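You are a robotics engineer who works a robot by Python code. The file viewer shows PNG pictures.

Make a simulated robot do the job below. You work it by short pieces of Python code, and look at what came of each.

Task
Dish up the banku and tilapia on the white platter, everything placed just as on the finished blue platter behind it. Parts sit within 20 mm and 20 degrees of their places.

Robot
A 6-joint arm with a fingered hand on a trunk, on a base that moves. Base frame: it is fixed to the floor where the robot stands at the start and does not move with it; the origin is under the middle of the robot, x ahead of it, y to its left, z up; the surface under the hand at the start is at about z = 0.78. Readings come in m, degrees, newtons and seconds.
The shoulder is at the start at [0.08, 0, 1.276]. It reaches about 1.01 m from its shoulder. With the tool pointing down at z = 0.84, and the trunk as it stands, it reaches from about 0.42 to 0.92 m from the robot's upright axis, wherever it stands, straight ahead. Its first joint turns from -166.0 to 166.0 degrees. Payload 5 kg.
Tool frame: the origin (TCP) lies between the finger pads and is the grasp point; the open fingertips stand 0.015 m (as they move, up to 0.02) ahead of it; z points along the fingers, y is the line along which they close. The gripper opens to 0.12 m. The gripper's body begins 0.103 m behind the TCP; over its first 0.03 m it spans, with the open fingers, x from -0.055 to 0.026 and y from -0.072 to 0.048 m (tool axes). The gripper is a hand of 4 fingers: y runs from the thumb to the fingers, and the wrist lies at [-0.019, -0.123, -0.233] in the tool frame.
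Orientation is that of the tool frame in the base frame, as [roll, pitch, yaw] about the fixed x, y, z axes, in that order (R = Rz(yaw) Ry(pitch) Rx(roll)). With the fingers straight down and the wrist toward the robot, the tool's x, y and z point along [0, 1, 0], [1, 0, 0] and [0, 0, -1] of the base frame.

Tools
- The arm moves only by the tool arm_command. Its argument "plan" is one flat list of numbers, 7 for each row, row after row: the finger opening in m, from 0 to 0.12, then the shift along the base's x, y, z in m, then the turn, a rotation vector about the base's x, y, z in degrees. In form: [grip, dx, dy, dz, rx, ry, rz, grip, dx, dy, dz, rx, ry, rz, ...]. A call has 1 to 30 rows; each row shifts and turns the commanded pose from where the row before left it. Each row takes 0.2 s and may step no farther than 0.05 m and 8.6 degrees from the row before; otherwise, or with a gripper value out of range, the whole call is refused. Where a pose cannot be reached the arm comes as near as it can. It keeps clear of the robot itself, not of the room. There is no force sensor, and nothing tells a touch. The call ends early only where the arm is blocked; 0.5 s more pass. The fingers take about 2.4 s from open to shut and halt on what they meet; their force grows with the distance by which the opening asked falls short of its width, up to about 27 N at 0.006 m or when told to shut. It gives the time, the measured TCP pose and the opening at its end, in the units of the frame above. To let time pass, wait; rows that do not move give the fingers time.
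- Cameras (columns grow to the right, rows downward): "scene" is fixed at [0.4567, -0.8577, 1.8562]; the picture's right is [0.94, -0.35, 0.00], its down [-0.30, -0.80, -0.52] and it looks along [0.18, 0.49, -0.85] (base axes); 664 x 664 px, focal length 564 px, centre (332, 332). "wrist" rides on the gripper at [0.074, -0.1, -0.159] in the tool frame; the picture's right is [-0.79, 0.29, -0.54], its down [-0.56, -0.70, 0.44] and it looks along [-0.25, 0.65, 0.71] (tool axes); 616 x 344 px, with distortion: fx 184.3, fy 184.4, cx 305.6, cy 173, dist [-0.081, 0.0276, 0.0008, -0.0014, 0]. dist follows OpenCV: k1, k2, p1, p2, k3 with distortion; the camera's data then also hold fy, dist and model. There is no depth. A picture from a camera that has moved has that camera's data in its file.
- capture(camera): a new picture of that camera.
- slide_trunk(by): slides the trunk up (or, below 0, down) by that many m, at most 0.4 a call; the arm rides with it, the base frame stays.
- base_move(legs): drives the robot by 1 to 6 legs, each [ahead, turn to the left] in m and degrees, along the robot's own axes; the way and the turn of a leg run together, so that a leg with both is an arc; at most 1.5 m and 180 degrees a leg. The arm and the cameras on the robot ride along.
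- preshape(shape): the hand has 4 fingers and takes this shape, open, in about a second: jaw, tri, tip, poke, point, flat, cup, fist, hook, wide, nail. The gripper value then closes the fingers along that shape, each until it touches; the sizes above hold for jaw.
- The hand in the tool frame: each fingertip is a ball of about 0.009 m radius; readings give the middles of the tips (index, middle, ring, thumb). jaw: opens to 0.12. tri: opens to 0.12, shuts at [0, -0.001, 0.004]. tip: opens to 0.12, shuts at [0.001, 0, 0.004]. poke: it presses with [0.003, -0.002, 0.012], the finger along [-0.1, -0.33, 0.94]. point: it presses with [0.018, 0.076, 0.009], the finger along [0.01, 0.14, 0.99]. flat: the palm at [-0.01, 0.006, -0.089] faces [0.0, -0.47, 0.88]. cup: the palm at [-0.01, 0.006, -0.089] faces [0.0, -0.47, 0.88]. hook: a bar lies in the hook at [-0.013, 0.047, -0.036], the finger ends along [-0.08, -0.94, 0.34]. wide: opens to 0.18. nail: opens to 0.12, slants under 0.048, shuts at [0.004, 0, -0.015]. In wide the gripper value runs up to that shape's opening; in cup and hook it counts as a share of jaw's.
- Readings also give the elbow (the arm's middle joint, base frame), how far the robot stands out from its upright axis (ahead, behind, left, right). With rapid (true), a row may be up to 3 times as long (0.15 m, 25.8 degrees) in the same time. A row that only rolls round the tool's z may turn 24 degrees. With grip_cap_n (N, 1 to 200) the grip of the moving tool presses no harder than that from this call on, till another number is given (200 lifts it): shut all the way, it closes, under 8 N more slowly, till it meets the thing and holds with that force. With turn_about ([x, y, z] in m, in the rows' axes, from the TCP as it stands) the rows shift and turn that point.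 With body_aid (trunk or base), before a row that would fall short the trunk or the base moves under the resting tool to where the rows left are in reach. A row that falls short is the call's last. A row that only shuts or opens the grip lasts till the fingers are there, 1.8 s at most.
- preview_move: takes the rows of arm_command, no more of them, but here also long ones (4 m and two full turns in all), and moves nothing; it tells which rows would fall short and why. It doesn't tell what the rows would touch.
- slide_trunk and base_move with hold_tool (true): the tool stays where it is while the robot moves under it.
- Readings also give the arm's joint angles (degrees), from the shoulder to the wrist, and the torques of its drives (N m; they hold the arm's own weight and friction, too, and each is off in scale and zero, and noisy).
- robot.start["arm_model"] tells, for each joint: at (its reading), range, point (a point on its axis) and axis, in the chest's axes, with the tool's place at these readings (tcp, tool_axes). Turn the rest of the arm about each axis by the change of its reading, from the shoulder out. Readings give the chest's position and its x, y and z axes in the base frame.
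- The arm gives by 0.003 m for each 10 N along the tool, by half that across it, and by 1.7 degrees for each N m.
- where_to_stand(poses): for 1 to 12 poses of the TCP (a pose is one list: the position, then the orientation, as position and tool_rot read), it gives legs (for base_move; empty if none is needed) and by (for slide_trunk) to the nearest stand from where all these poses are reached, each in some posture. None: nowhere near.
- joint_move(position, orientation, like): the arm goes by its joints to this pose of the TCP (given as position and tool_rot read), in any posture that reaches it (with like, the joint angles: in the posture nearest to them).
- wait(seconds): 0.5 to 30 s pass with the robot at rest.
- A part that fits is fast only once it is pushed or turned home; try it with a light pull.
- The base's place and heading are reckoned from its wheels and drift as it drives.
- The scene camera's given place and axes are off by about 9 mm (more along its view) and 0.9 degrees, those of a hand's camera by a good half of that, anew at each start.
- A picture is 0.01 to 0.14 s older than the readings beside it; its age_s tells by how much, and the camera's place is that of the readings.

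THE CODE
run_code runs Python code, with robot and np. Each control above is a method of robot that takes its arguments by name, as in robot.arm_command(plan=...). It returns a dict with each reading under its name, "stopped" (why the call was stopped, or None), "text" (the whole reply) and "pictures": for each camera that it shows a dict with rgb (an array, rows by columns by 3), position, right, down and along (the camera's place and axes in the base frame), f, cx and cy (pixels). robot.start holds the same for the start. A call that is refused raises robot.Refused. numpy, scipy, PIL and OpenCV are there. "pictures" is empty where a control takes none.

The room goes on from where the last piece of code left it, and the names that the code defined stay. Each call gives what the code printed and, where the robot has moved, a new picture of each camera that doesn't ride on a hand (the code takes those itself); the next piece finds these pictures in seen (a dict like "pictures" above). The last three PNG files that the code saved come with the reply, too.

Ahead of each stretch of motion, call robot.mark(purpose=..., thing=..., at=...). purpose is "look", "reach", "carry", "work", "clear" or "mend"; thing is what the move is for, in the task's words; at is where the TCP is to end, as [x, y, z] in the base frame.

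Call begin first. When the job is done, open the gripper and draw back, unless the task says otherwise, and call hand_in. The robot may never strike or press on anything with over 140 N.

Request:
begin()

```text
The code runs in /workdir/runs/start0.
t: 0.0
position: [0.6591, -0.2793, 1.0752]
tool_rot: [180.0, 0.0, 90.0]
width: 0.1193
shape: jaw
fingertips: [[0.0081, 0.0676, 0.0041], [-0.0145, 0.0687, 0.0057], [-0.0358, 0.0685, 0.0005], [0.0001, -0.0688, 0.0027]]
joint angles: [33.4, 49.1, 0.0, 99.2, 21.4, -114.6, -18.6]
joint torques: [0.5, 24.28, 1.45, 8.34, 0.3, 1.56, -0.21]
elbow: [0.3598, -0.1838, 1.0396]
trunk travel left (down, up): [-0.555, 0.285]
robot x, y, heading: [-0.0031, 0.0014, -0.2]
stands out: [0.749, 0.296, 0.338, 0.35]
chest position: [-0.0003, -0.0002, 1.2767]
chest axes: [[1.0, 0.0, -0.0001], [0.0, 1.0, 0.0001], [0.0001, -0.0001, 1.0]]
at 0 s; pictures: scene
```

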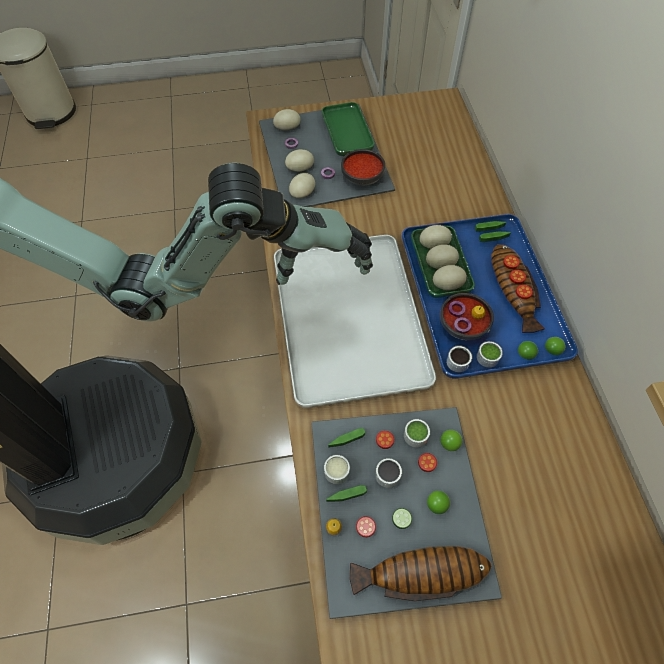

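```python
import numpy as np, cv2
from PIL import Image
print({k:(v if k not in('pictures',) else list(v.keys())) for k,v in robot.start.items() if k!='text'})
sc=robot.start['pictures']['scene']
print({k:v for k,v in sc.items() if k!='rgb'})
def crop(p,box,s,name):
    im=Image.fromarray(p['rgb'] if isinstance(p,dict) else p).crop(box); im=im.resize((int(im.width*s),int(im.height*s)),Image.LANCZOS); im.save(name)
crop(sc,(390,200,590,390),5,'a.png')
crop(sc,(300,395,510,625),4.5,'b.png')
w=robot.capture(camera='wrist')
print(w.keys())
wp=w['pictures']['wrist']
print({k:v for k,v in wp.items() if k!='rgb'})
crop(wp,(0,0,616,344),2,'c.png')
```

```text
{'stopped': None, 't': 0.0, 'position': [0.6591, -0.2793, 1.0752], 'tool_rot': [180.0, 0.0, 90.0], 'width': 0.1193, 'shape': 'jaw', 'fingertips': [[0.0081, 0.0676, 0.0041], [-0.0145, 0.0687, 0.0057], [-0.0358, 0.0685, 0.0005], [0.0001, -0.0688, 0.0027]], 'joint angles': [33.4, 49.1, 0.0, 99.2, 21.4, -114.6, -18.6], 'joint torques': [0.5, 24.28, 1.45, 8.34, 0.3, 1.56, -0.21], 'elbow': [0.3598, -0.1838, 1.0396], 'trunk travel left (down, up)': [-0.555, 0.285], 'robot x, y, heading': [-0.0031, 0.0014, -0.2], 'stands out': [0.749, 0.296, 0.338, 0.35], 'chest position': [-0.0003, -0.0002, 1.2767], 'chest axes': [[1.0, 0.0, -0.0001], [0.0, 1.0, 0.0001], [0.0001, -0.0001, 1.0]], 'pictures': ['scene', 'wrist'], 'arm_model': {'at': [33.44, 49.13, 0.0, 99.2, 21.37, -114.59, -18.56], 'range': [[-164.0, 164.0], [-66.0, 124.0], [0.0, 0.0], [2.0, 147.0], [-164.0, 164.0], [-115.0, 115.0], [-172.0, 172.0]], 'point': [[0.0799, 0.0002, 0.1051], [0.0799, 0.0001, 0.0001], [0.157, -0.0508, -0.0798], [0.3579, -0.1835, -0.237], [0.4331, -0.2331, -0.1647], [0.5343, -0.2999, 0.032], [0.5764, -0.2999, -0.0239]], 'axis': [[0.0001, -0.0001, -1.0], [-0.551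, -0.8345, 0.0], [0.0, 0.0, 0.0], [-0.551, -0.8345, 0.0], [0.438, -0.2892, 0.8512], [-0.2543, -0.948, -0.1912], [0.6018, -0.0003, -0.7986]], 'slides': [False, False, False, False, False, False, False], 'tcp': [0.6572, -0.2806, -0.201], 'tool_axes': [[0.0001, 1.0, -0.0003], [1.0, -0.0001, 0.0], [0.0, -0.0003, -1.0]]}}
{'position': array([ 0.4567, -0.8577,  1.8562]), 'right': array([ 0.9361, -0.3517,  0.    ]), 'down': array([-0.2999, -0.7982, -0.5224]), 'along': array([ 0.1837,  0.489 , -0.8527]), 'f': 564.5, 'cx': 332.0, 'cy': 332.0, 'age_s': 0.046}
dict_keys(['stopped', 'text', 'taken', 'pictures'])
{'position': array([ 0.5573, -0.2074,  1.2324]), 'right': array([ 0.2881, -0.7901,  0.5409]), 'down': array([-0.701 , -0.5589, -0.443 ]), 'along': array([ 0.6524, -0.2515, -0.7149]), 'f': 184.3, 'cx': 305.6, 'cy': 173.0, 'fy': 184.4, 'dist': array([-0.081 ,  0.0276,  0.0008, -0.0014,  0.    ]), 'model': 'radial', 'age_s': 0.031}
at 0 s; pictures: a.png, b.png, c.png
```

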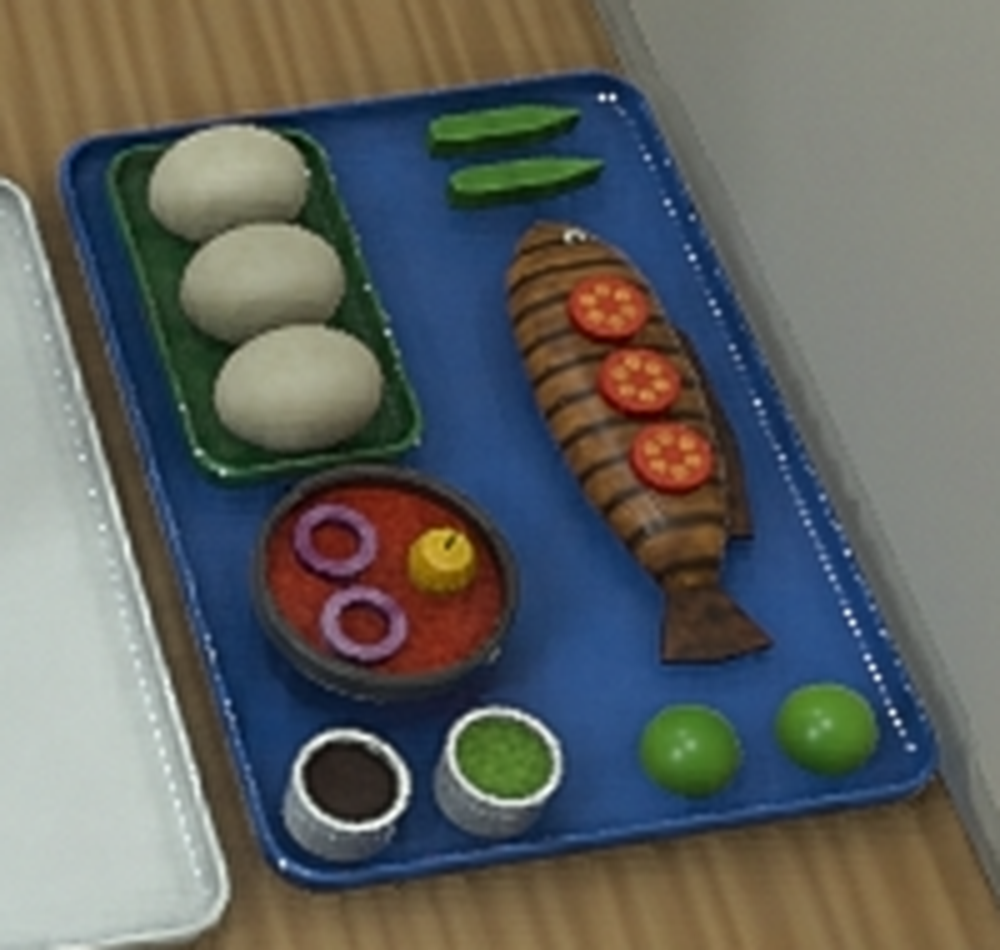

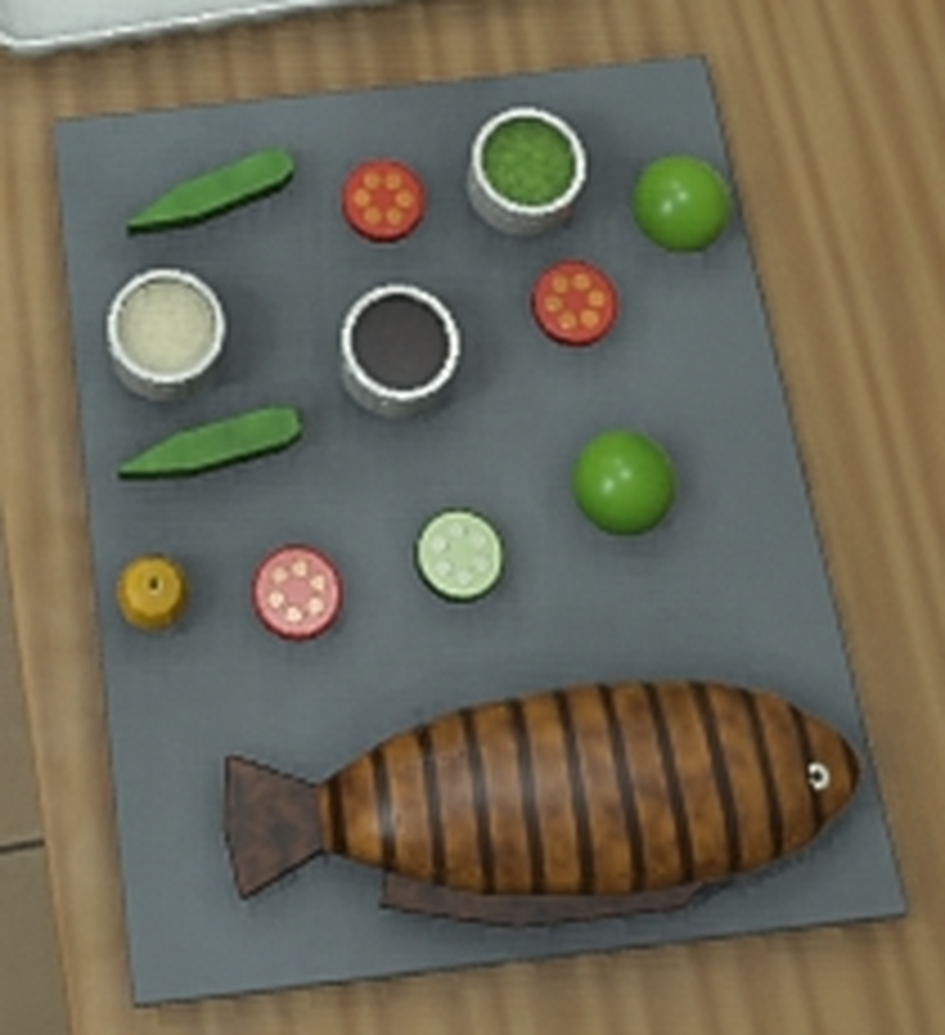

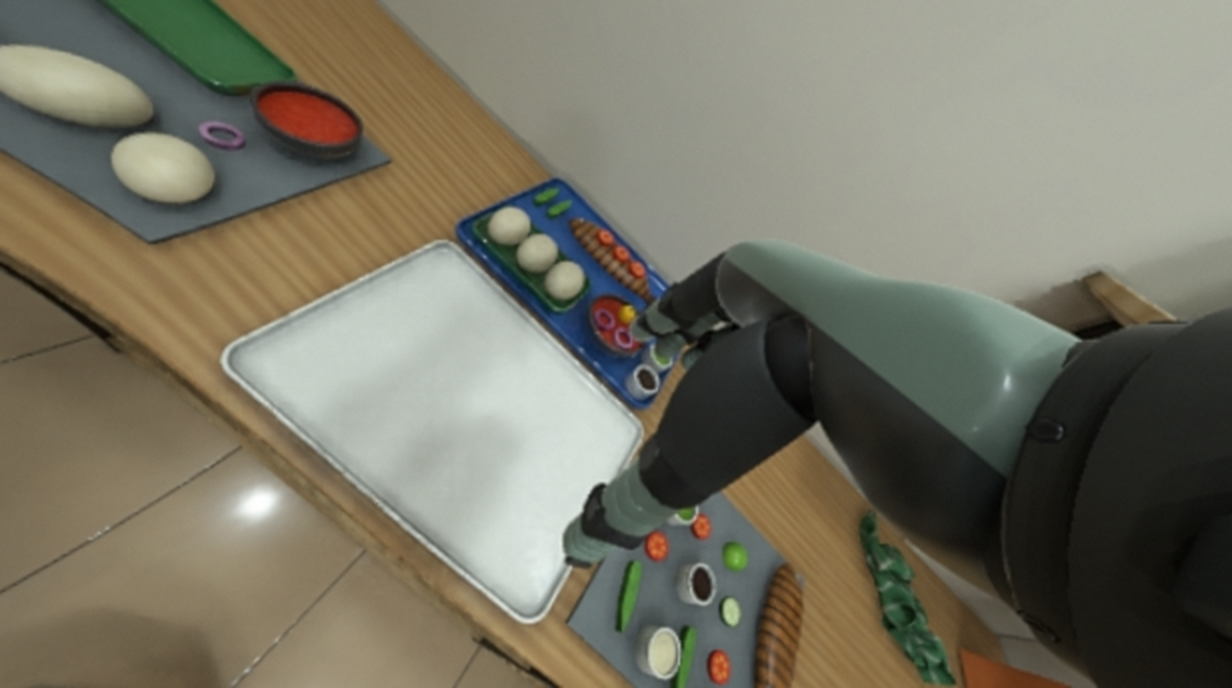

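```python
def ray(p,u,v):
    if 'dist' in p:
        K=np.array([[p['f'],0,p['cx']],[0,p['fy'],p['cy']],[0,0,1.]])
        x,y=cv2.undistortPointsIter(np.array([[[u,v]]],float),K,np.array(p['dist']),None,None,(cv2.TERM_CRITERIA_COUNT|cv2.TERM_CRITERIA_EPS,100,1e-9))[0,0]
    else:
        x=(u-p['cx'])/p['f']; y=(v-p['cy'])/p['f']
    d=x*np.array(p['right'])+y*np.array(p['down'])+np.array(p['along'])
    return np.array(p['position']),d/np.linalg.norm(d)
def hit(p,u,v,z):
    o,d=ray(p,u,v); return o+d*(z-o[2])/d[2]
def proj(p,P):
    P=np.asarray(P,float); q=P-np.array(p['position'])
    Z=q@np.array(p['along']); x=q@np.array(p['right'])/Z; y=q@np.array(p['down'])/Z
    if 'dist' in p:
        k1,k2,p1,p2,k3=p['dist']; r2=x*x+y*y; k=1+k1*r2+k2*r2*r2+k3*r2**3
        xd=x*k+2*p1*x*y+p2*(r2+2*x*x); yd=y*k+p1*(r2+2*y*y)+2*p2*x*y
        u=p['f']*xd+p['cx']; v=p['fy']*yd+p['cy']
        u=np.where(Z>0.01,u,-1e4)
    else:
        u=p['f']*x+p['cx']; v=p['f']*y+p['cy']
    return np.stack([u,v],-1)
def ortho(p,x0,x1,y0,y1,z,res=0.0005,name=None,grid=0.05):
    # picture: right = +x, up = +y
    xs=np.arange(x0,x1,res); ys=np.arange(y1,y0,-res)
    X,Y=np.meshgrid(xs,ys); P=np.stack([X,Y,np.full_like(X,z)],-1)
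    uv=proj(p,P).astype(np.float32)
    im=cv2.remap(p['rgb'],uv[...,0],uv[...,1],cv2.INTER_CUBIC)
    raw=im.copy()
    if grid:
        ov=im.copy()
        for gx in np.arange(np.ceil(x0/grid)*grid,x1,grid):
            c=int(round((gx-x0)/res)); cv2.line(ov,(c,0),(c,im.shape[0]),(255,255,0),1)
        for gy in np.arange(np.ceil(y0/grid)*grid,y1,grid):
            r=int(round((y1-gy)/res)); cv2.line(ov,(0,r),(im.shape[1],r),(255,255,0),1)
        im=cv2.addWeighted(ov,0.35,im,0.65,0)
        for gx in np.arange(np.ceil(x0/grid)*grid,x1,grid):
            c=int(round((gx-x0)/res)); cv2.putText(im,'%.2f'%gx,(c+2,12),0,0.4,(255,255,255),1)
        for gy in np.arange(np.ceil(y0/grid)*grid,y1,grid):
            r=int(round((y1-gy)/res)); cv2.putText(im,'%.2f'%gy,(2,r-2),0,0.4,(255,255,255),1)
    if name: Image.fromarray(im).save(name)
    return raw
ortho(sc,0.45,1.25,-0.95,0.55,0.78,0.001,'a.png',0.1)
crop(sc,(245,90,410,215),6,'b.png')
ortho(wp,0.45,1.25,-0.95,0.55,0.78,0.001,'c.png',0.1);
```

```text
at 0 s; pictures: a.png, b.png, c.png
```

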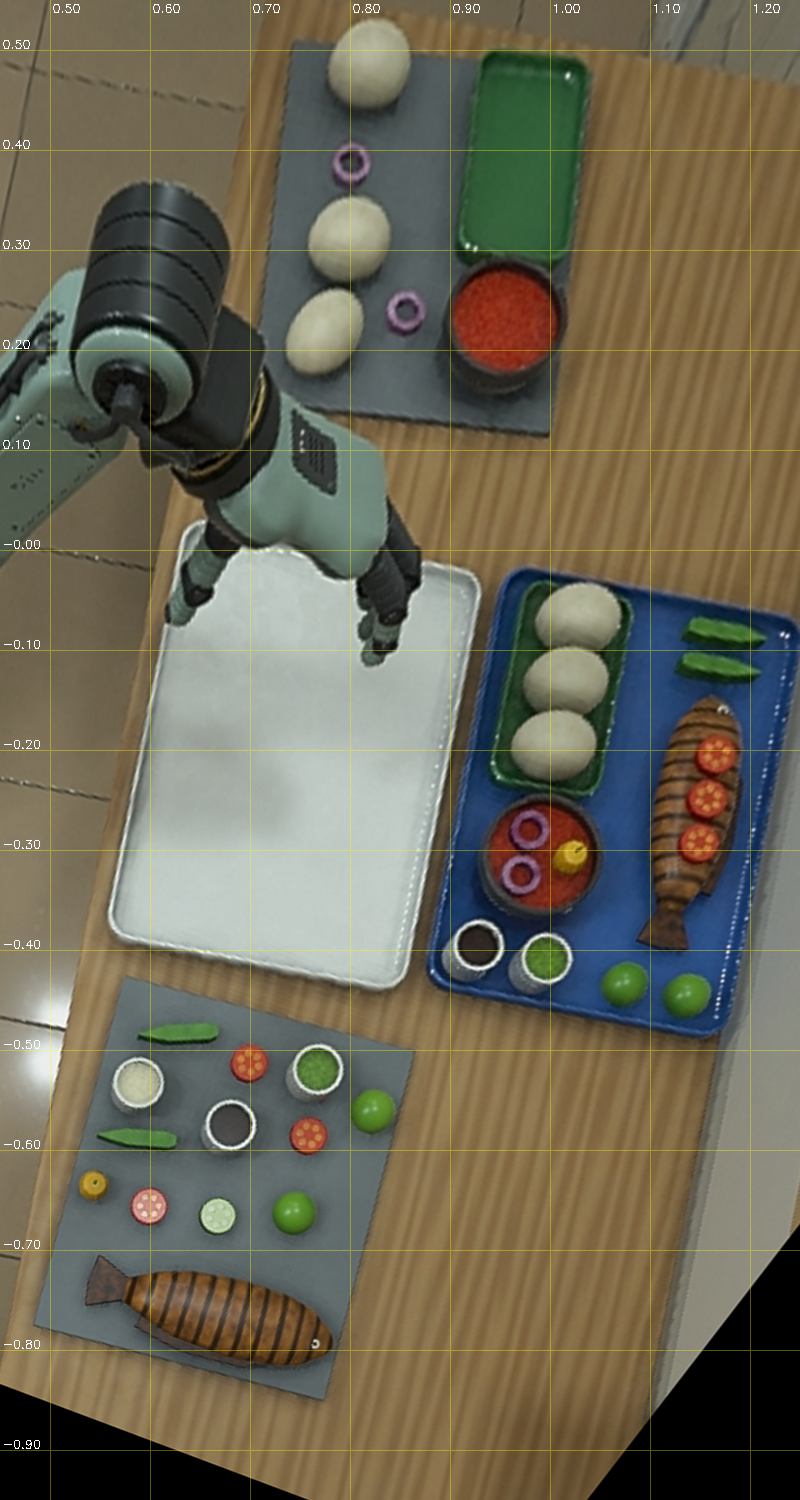

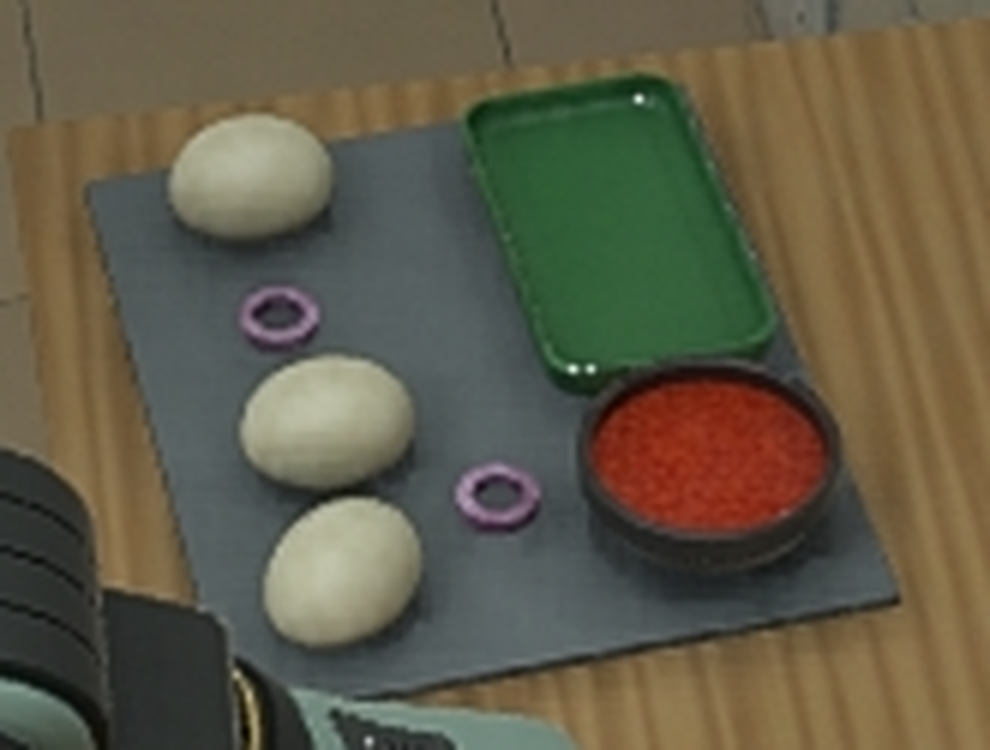

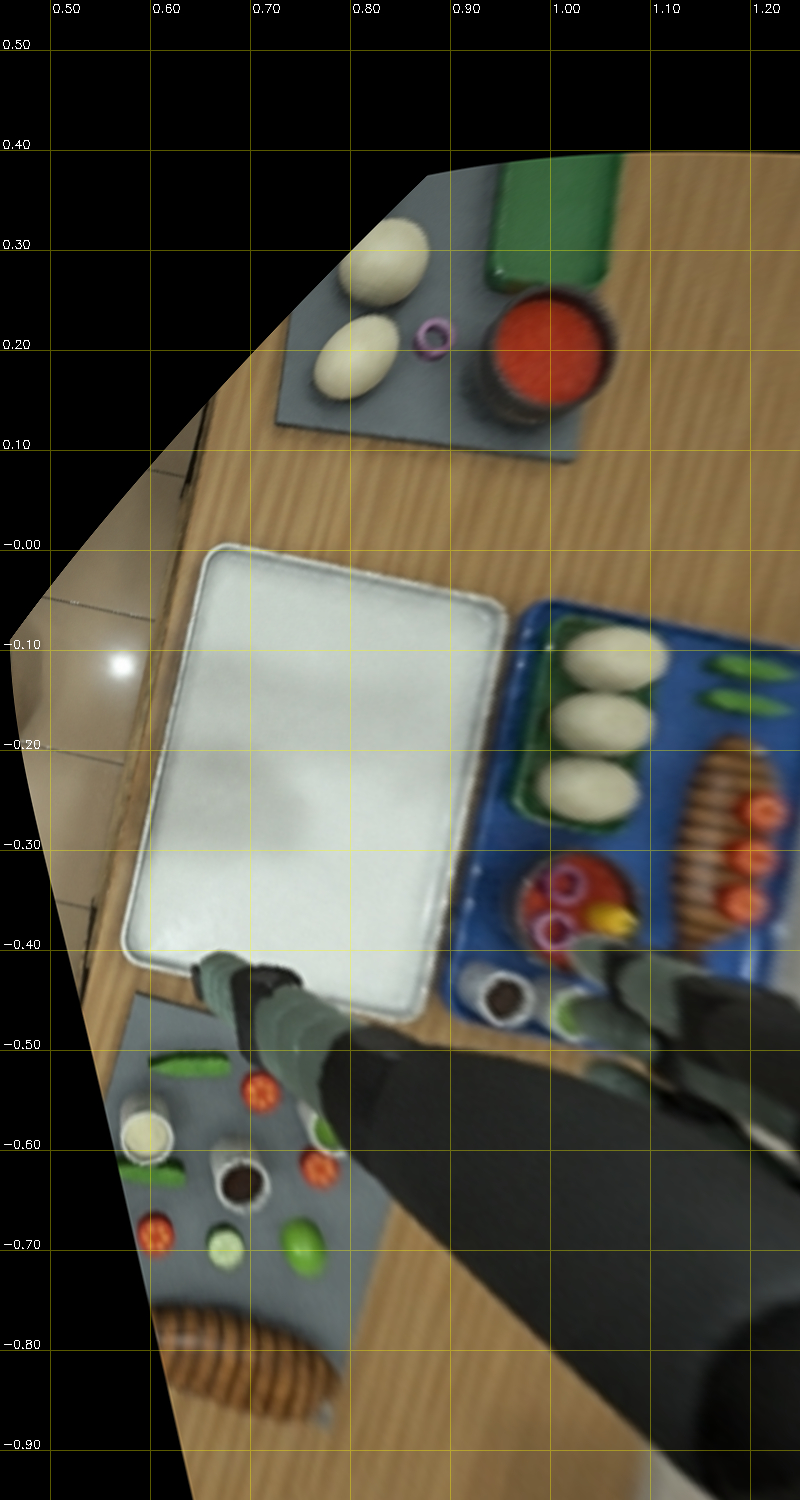

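```python
from scipy.spatial.transform import Rotation as Rot
def Rm(rpy): return Rot.from_euler('xyz',rpy,degrees=True).as_matrix()
st=robot.start
def tips(r): return np.array(r['position'])+np.array(r['fingertips'])@Rm(r['tool_rot']).T
def view(p,box,s,name,pts=None,grid=10,circ=None):
    rgb=p['rgb']; x0,y0,x1,y1=box
    M=np.array([[s,0,-(x0-0.5)*s-0.5],[0,s,-(y0-0.5)*s-0.5]],float)
    im=cv2.warpAffine(rgb,M,(int((x1-x0)*s),int((y1-y0)*s)),flags=cv2.INTER_CUBIC)
    f=lambda u,v:(int(round((u-x0+0.5)*s-0.5)),int(round((v-y0+0.5)*s-0.5)))
    if grid:
        for u in range(int(np.ceil(x0/grid)*grid),x1,grid):
            c=f(u,0)[0]; cv2.line(im,(c,0),(c,8),(255,255,0),1); cv2.putText(im,str(u),(c-10,20),0,0.35,(255,255,0),1)
            for v in range(int(np.ceil(y0/grid)*grid),y1,grid):
                cv2.circle(im,f(u,v),1,(255,255,0),-1)
        for v in range(int(np.ceil(y0/grid)*grid),y1,grid):
            r=f(0,v)[1]; cv2.line(im,(0,r),(8,r),(255,255,0),1); cv2.putText(im,str(v),(10,r+4),0,0.35,(255,255,0),1)
    if pts is not None:
        for q in np.atleast_2d(pts): cv2.drawMarker(im,f(*q),(255,0,255),cv2.MARKER_CROSS,12,1)
    if circ is not None:
        for c in circ:
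            cv2.polylines(im,[np.array([f(*q) for q in c],np.int32)],True,(0,255,255),1)
    Image.fromarray(im).save(name)
T=tips(st); print(T, proj(sc,T), proj(wp,T))
view(sc,(260,215,390,300),8,'a.png',proj(sc,T))
view(wp,(260,130,400,300),6,'b.png',proj(wp,T))
view(wp,(0,0,260,200),4.5,'c.png')
```

```text
[[ 0.7267 -0.2712  1.0711]
 [ 0.7278 -0.2938  1.0695]
 [ 0.7276 -0.3151  1.0747]
 [ 0.5903 -0.2792  1.0725]] [[358.08246763 254.00165898]
 [363.41739489 263.7661206 ]
 [368.09481381 270.98183046]
 [286.64311131 278.52875418]] [[314.71043646 164.1352748 ]
 [327.19562867 173.69094117]
 [341.34283479 180.82142678]
 [281.82134644 275.84184609]]
at 0 s; pictures: a.png, b.png, c.png
```

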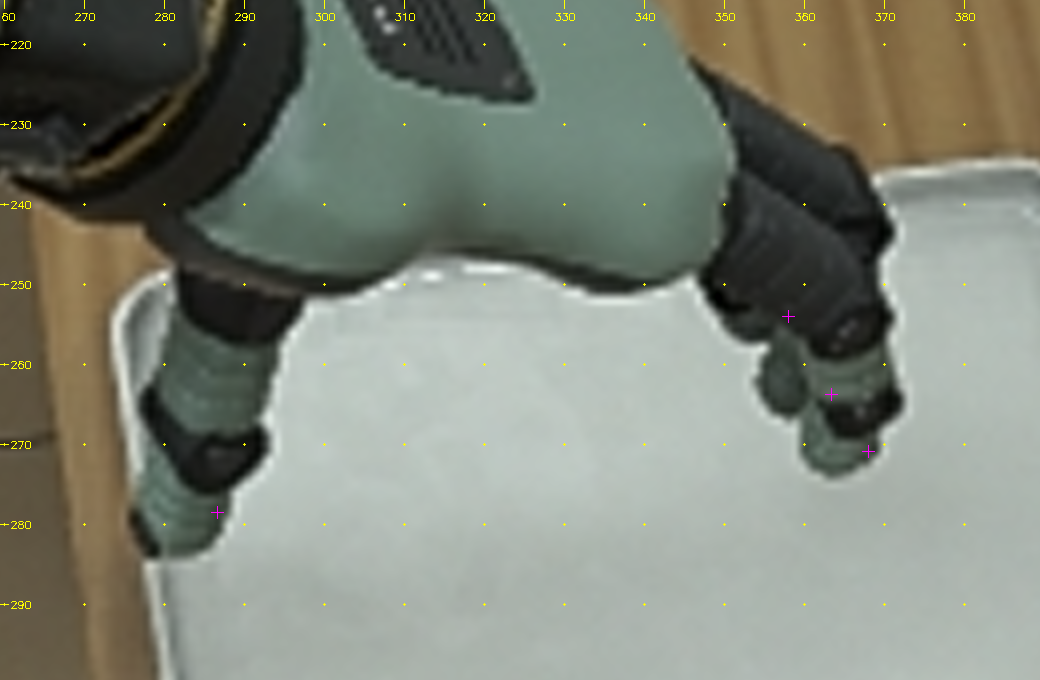

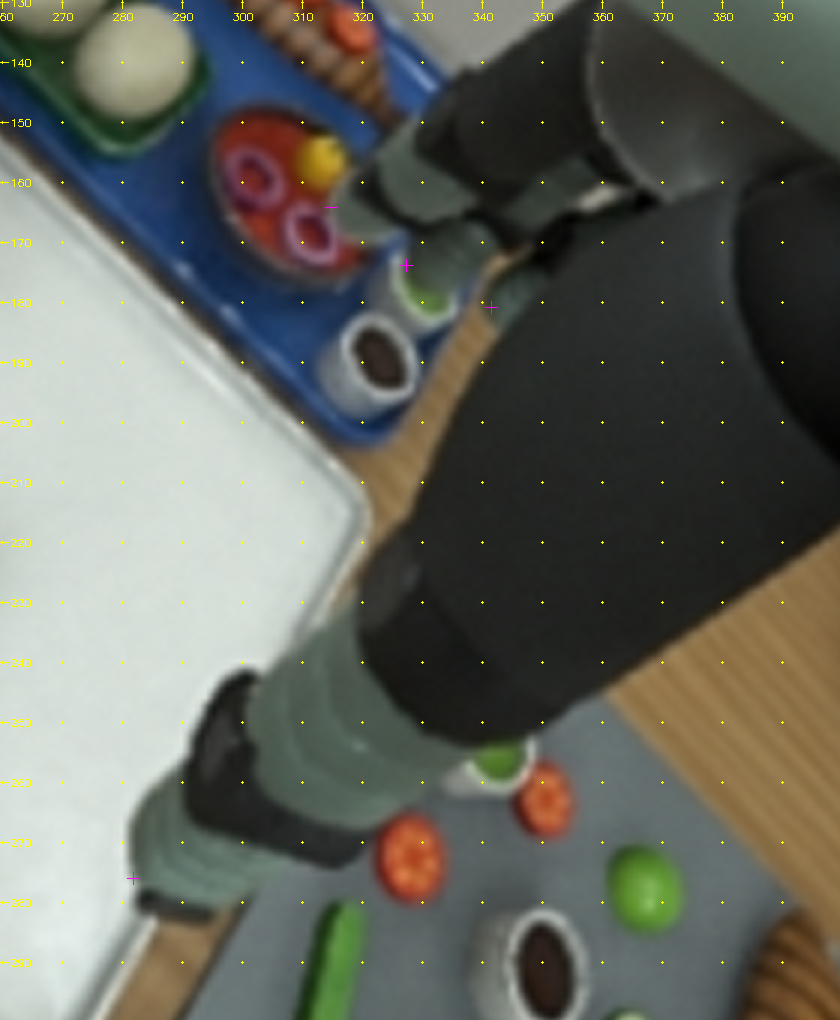

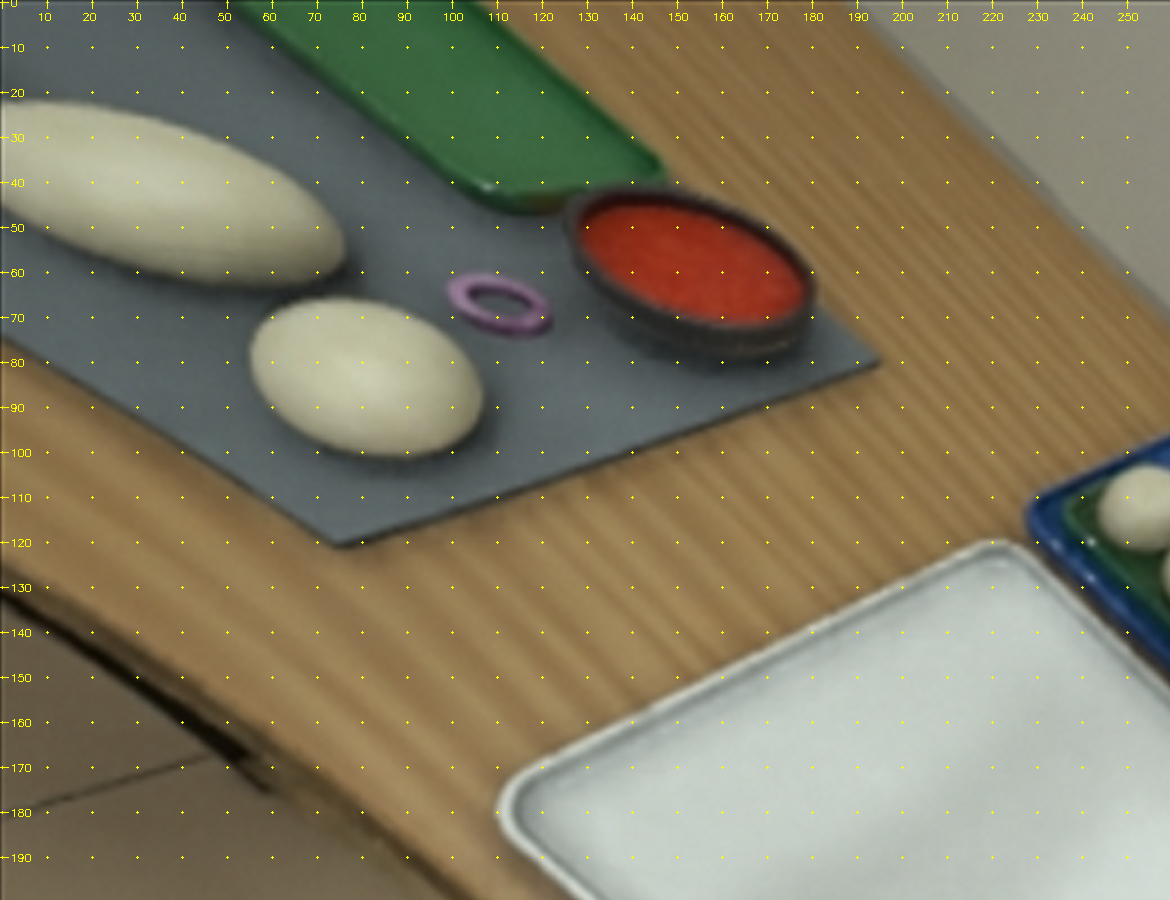

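```python
view(sc,(250,90,410,215),7,'a.png')
view(sc,(390,205,590,385),6,'b.png')
view(sc,(280,370,510,625),4.6,'c.png')
```

```text
at 0 s; pictures: a.png, b.png, c.png
```

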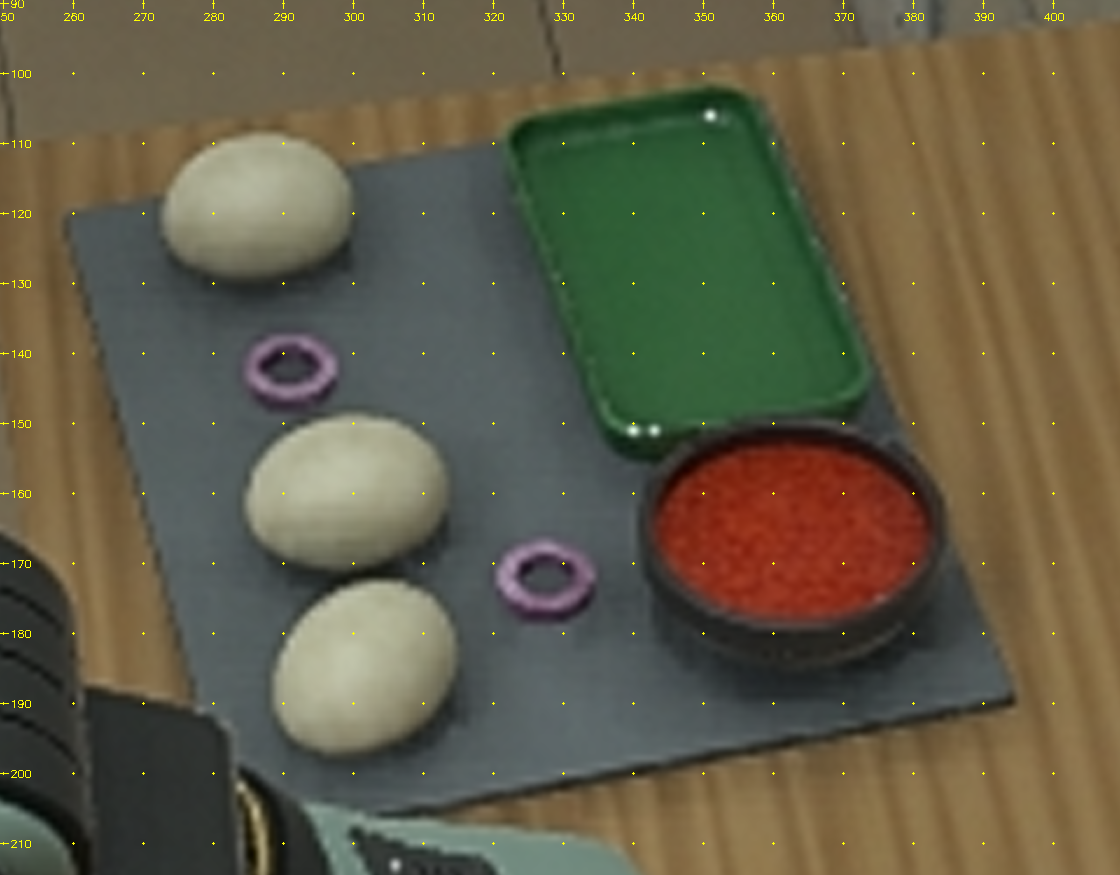

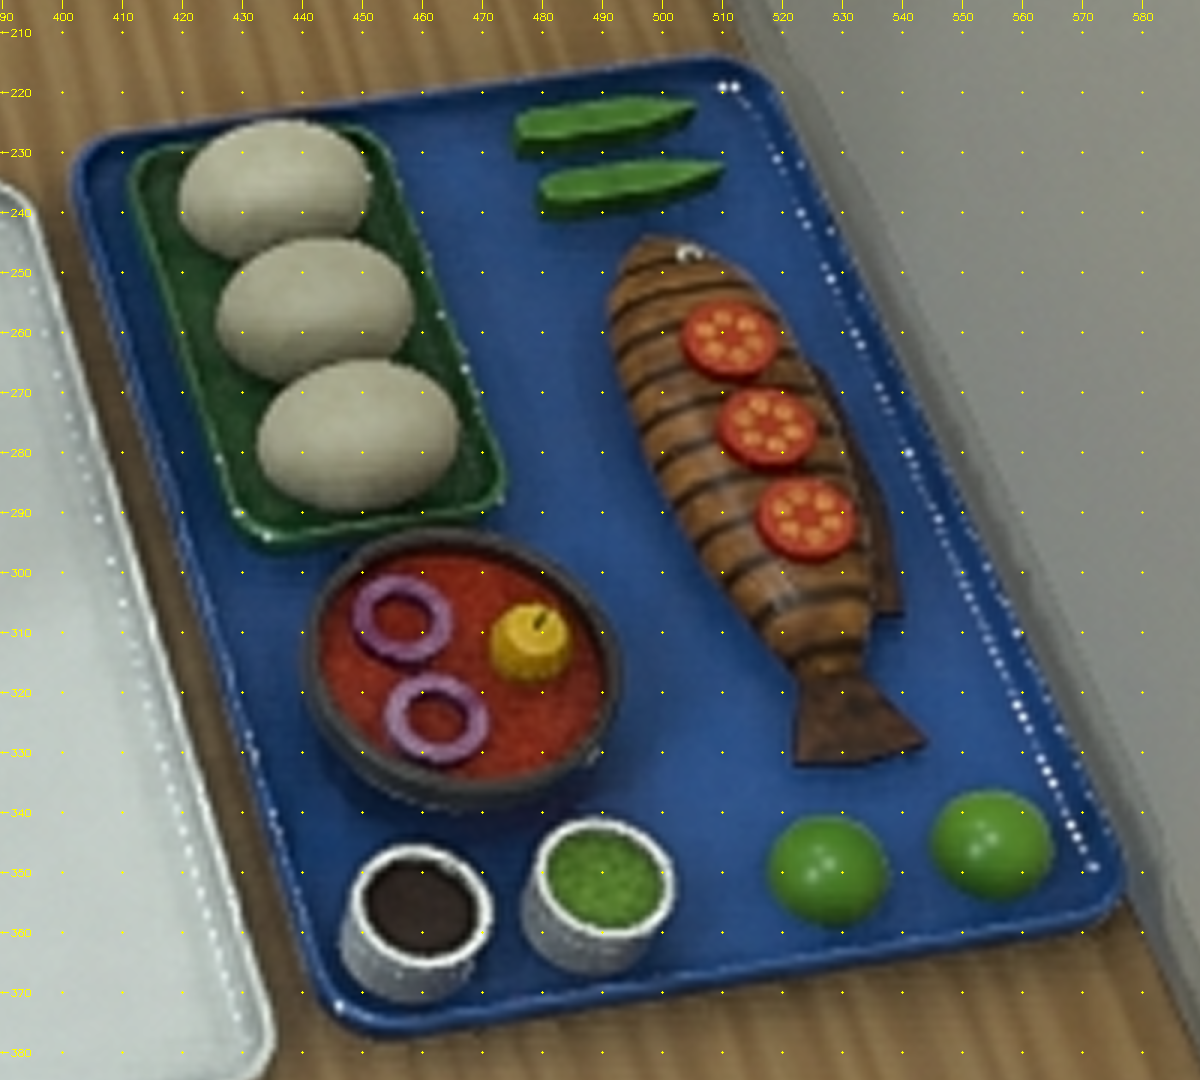

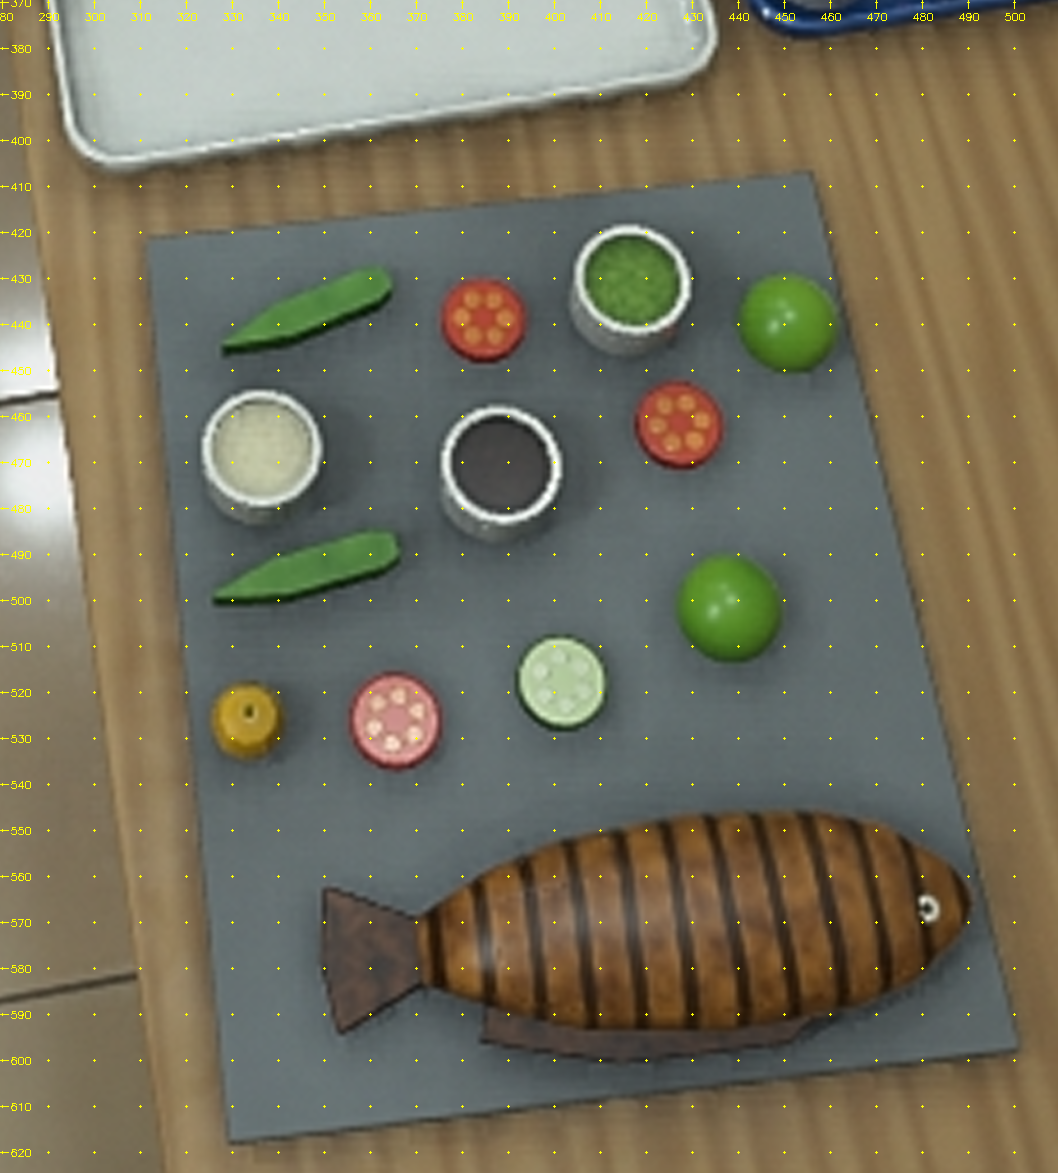

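```python
view(wp,(215,80,345,210),8,'a.png')
view(wp,(240,240,410,344),7,'b.png')
view(sc,(260,225,450,415),6,'c.png')
```

```text
at 0 s; pictures: a.png, b.png, c.png
```

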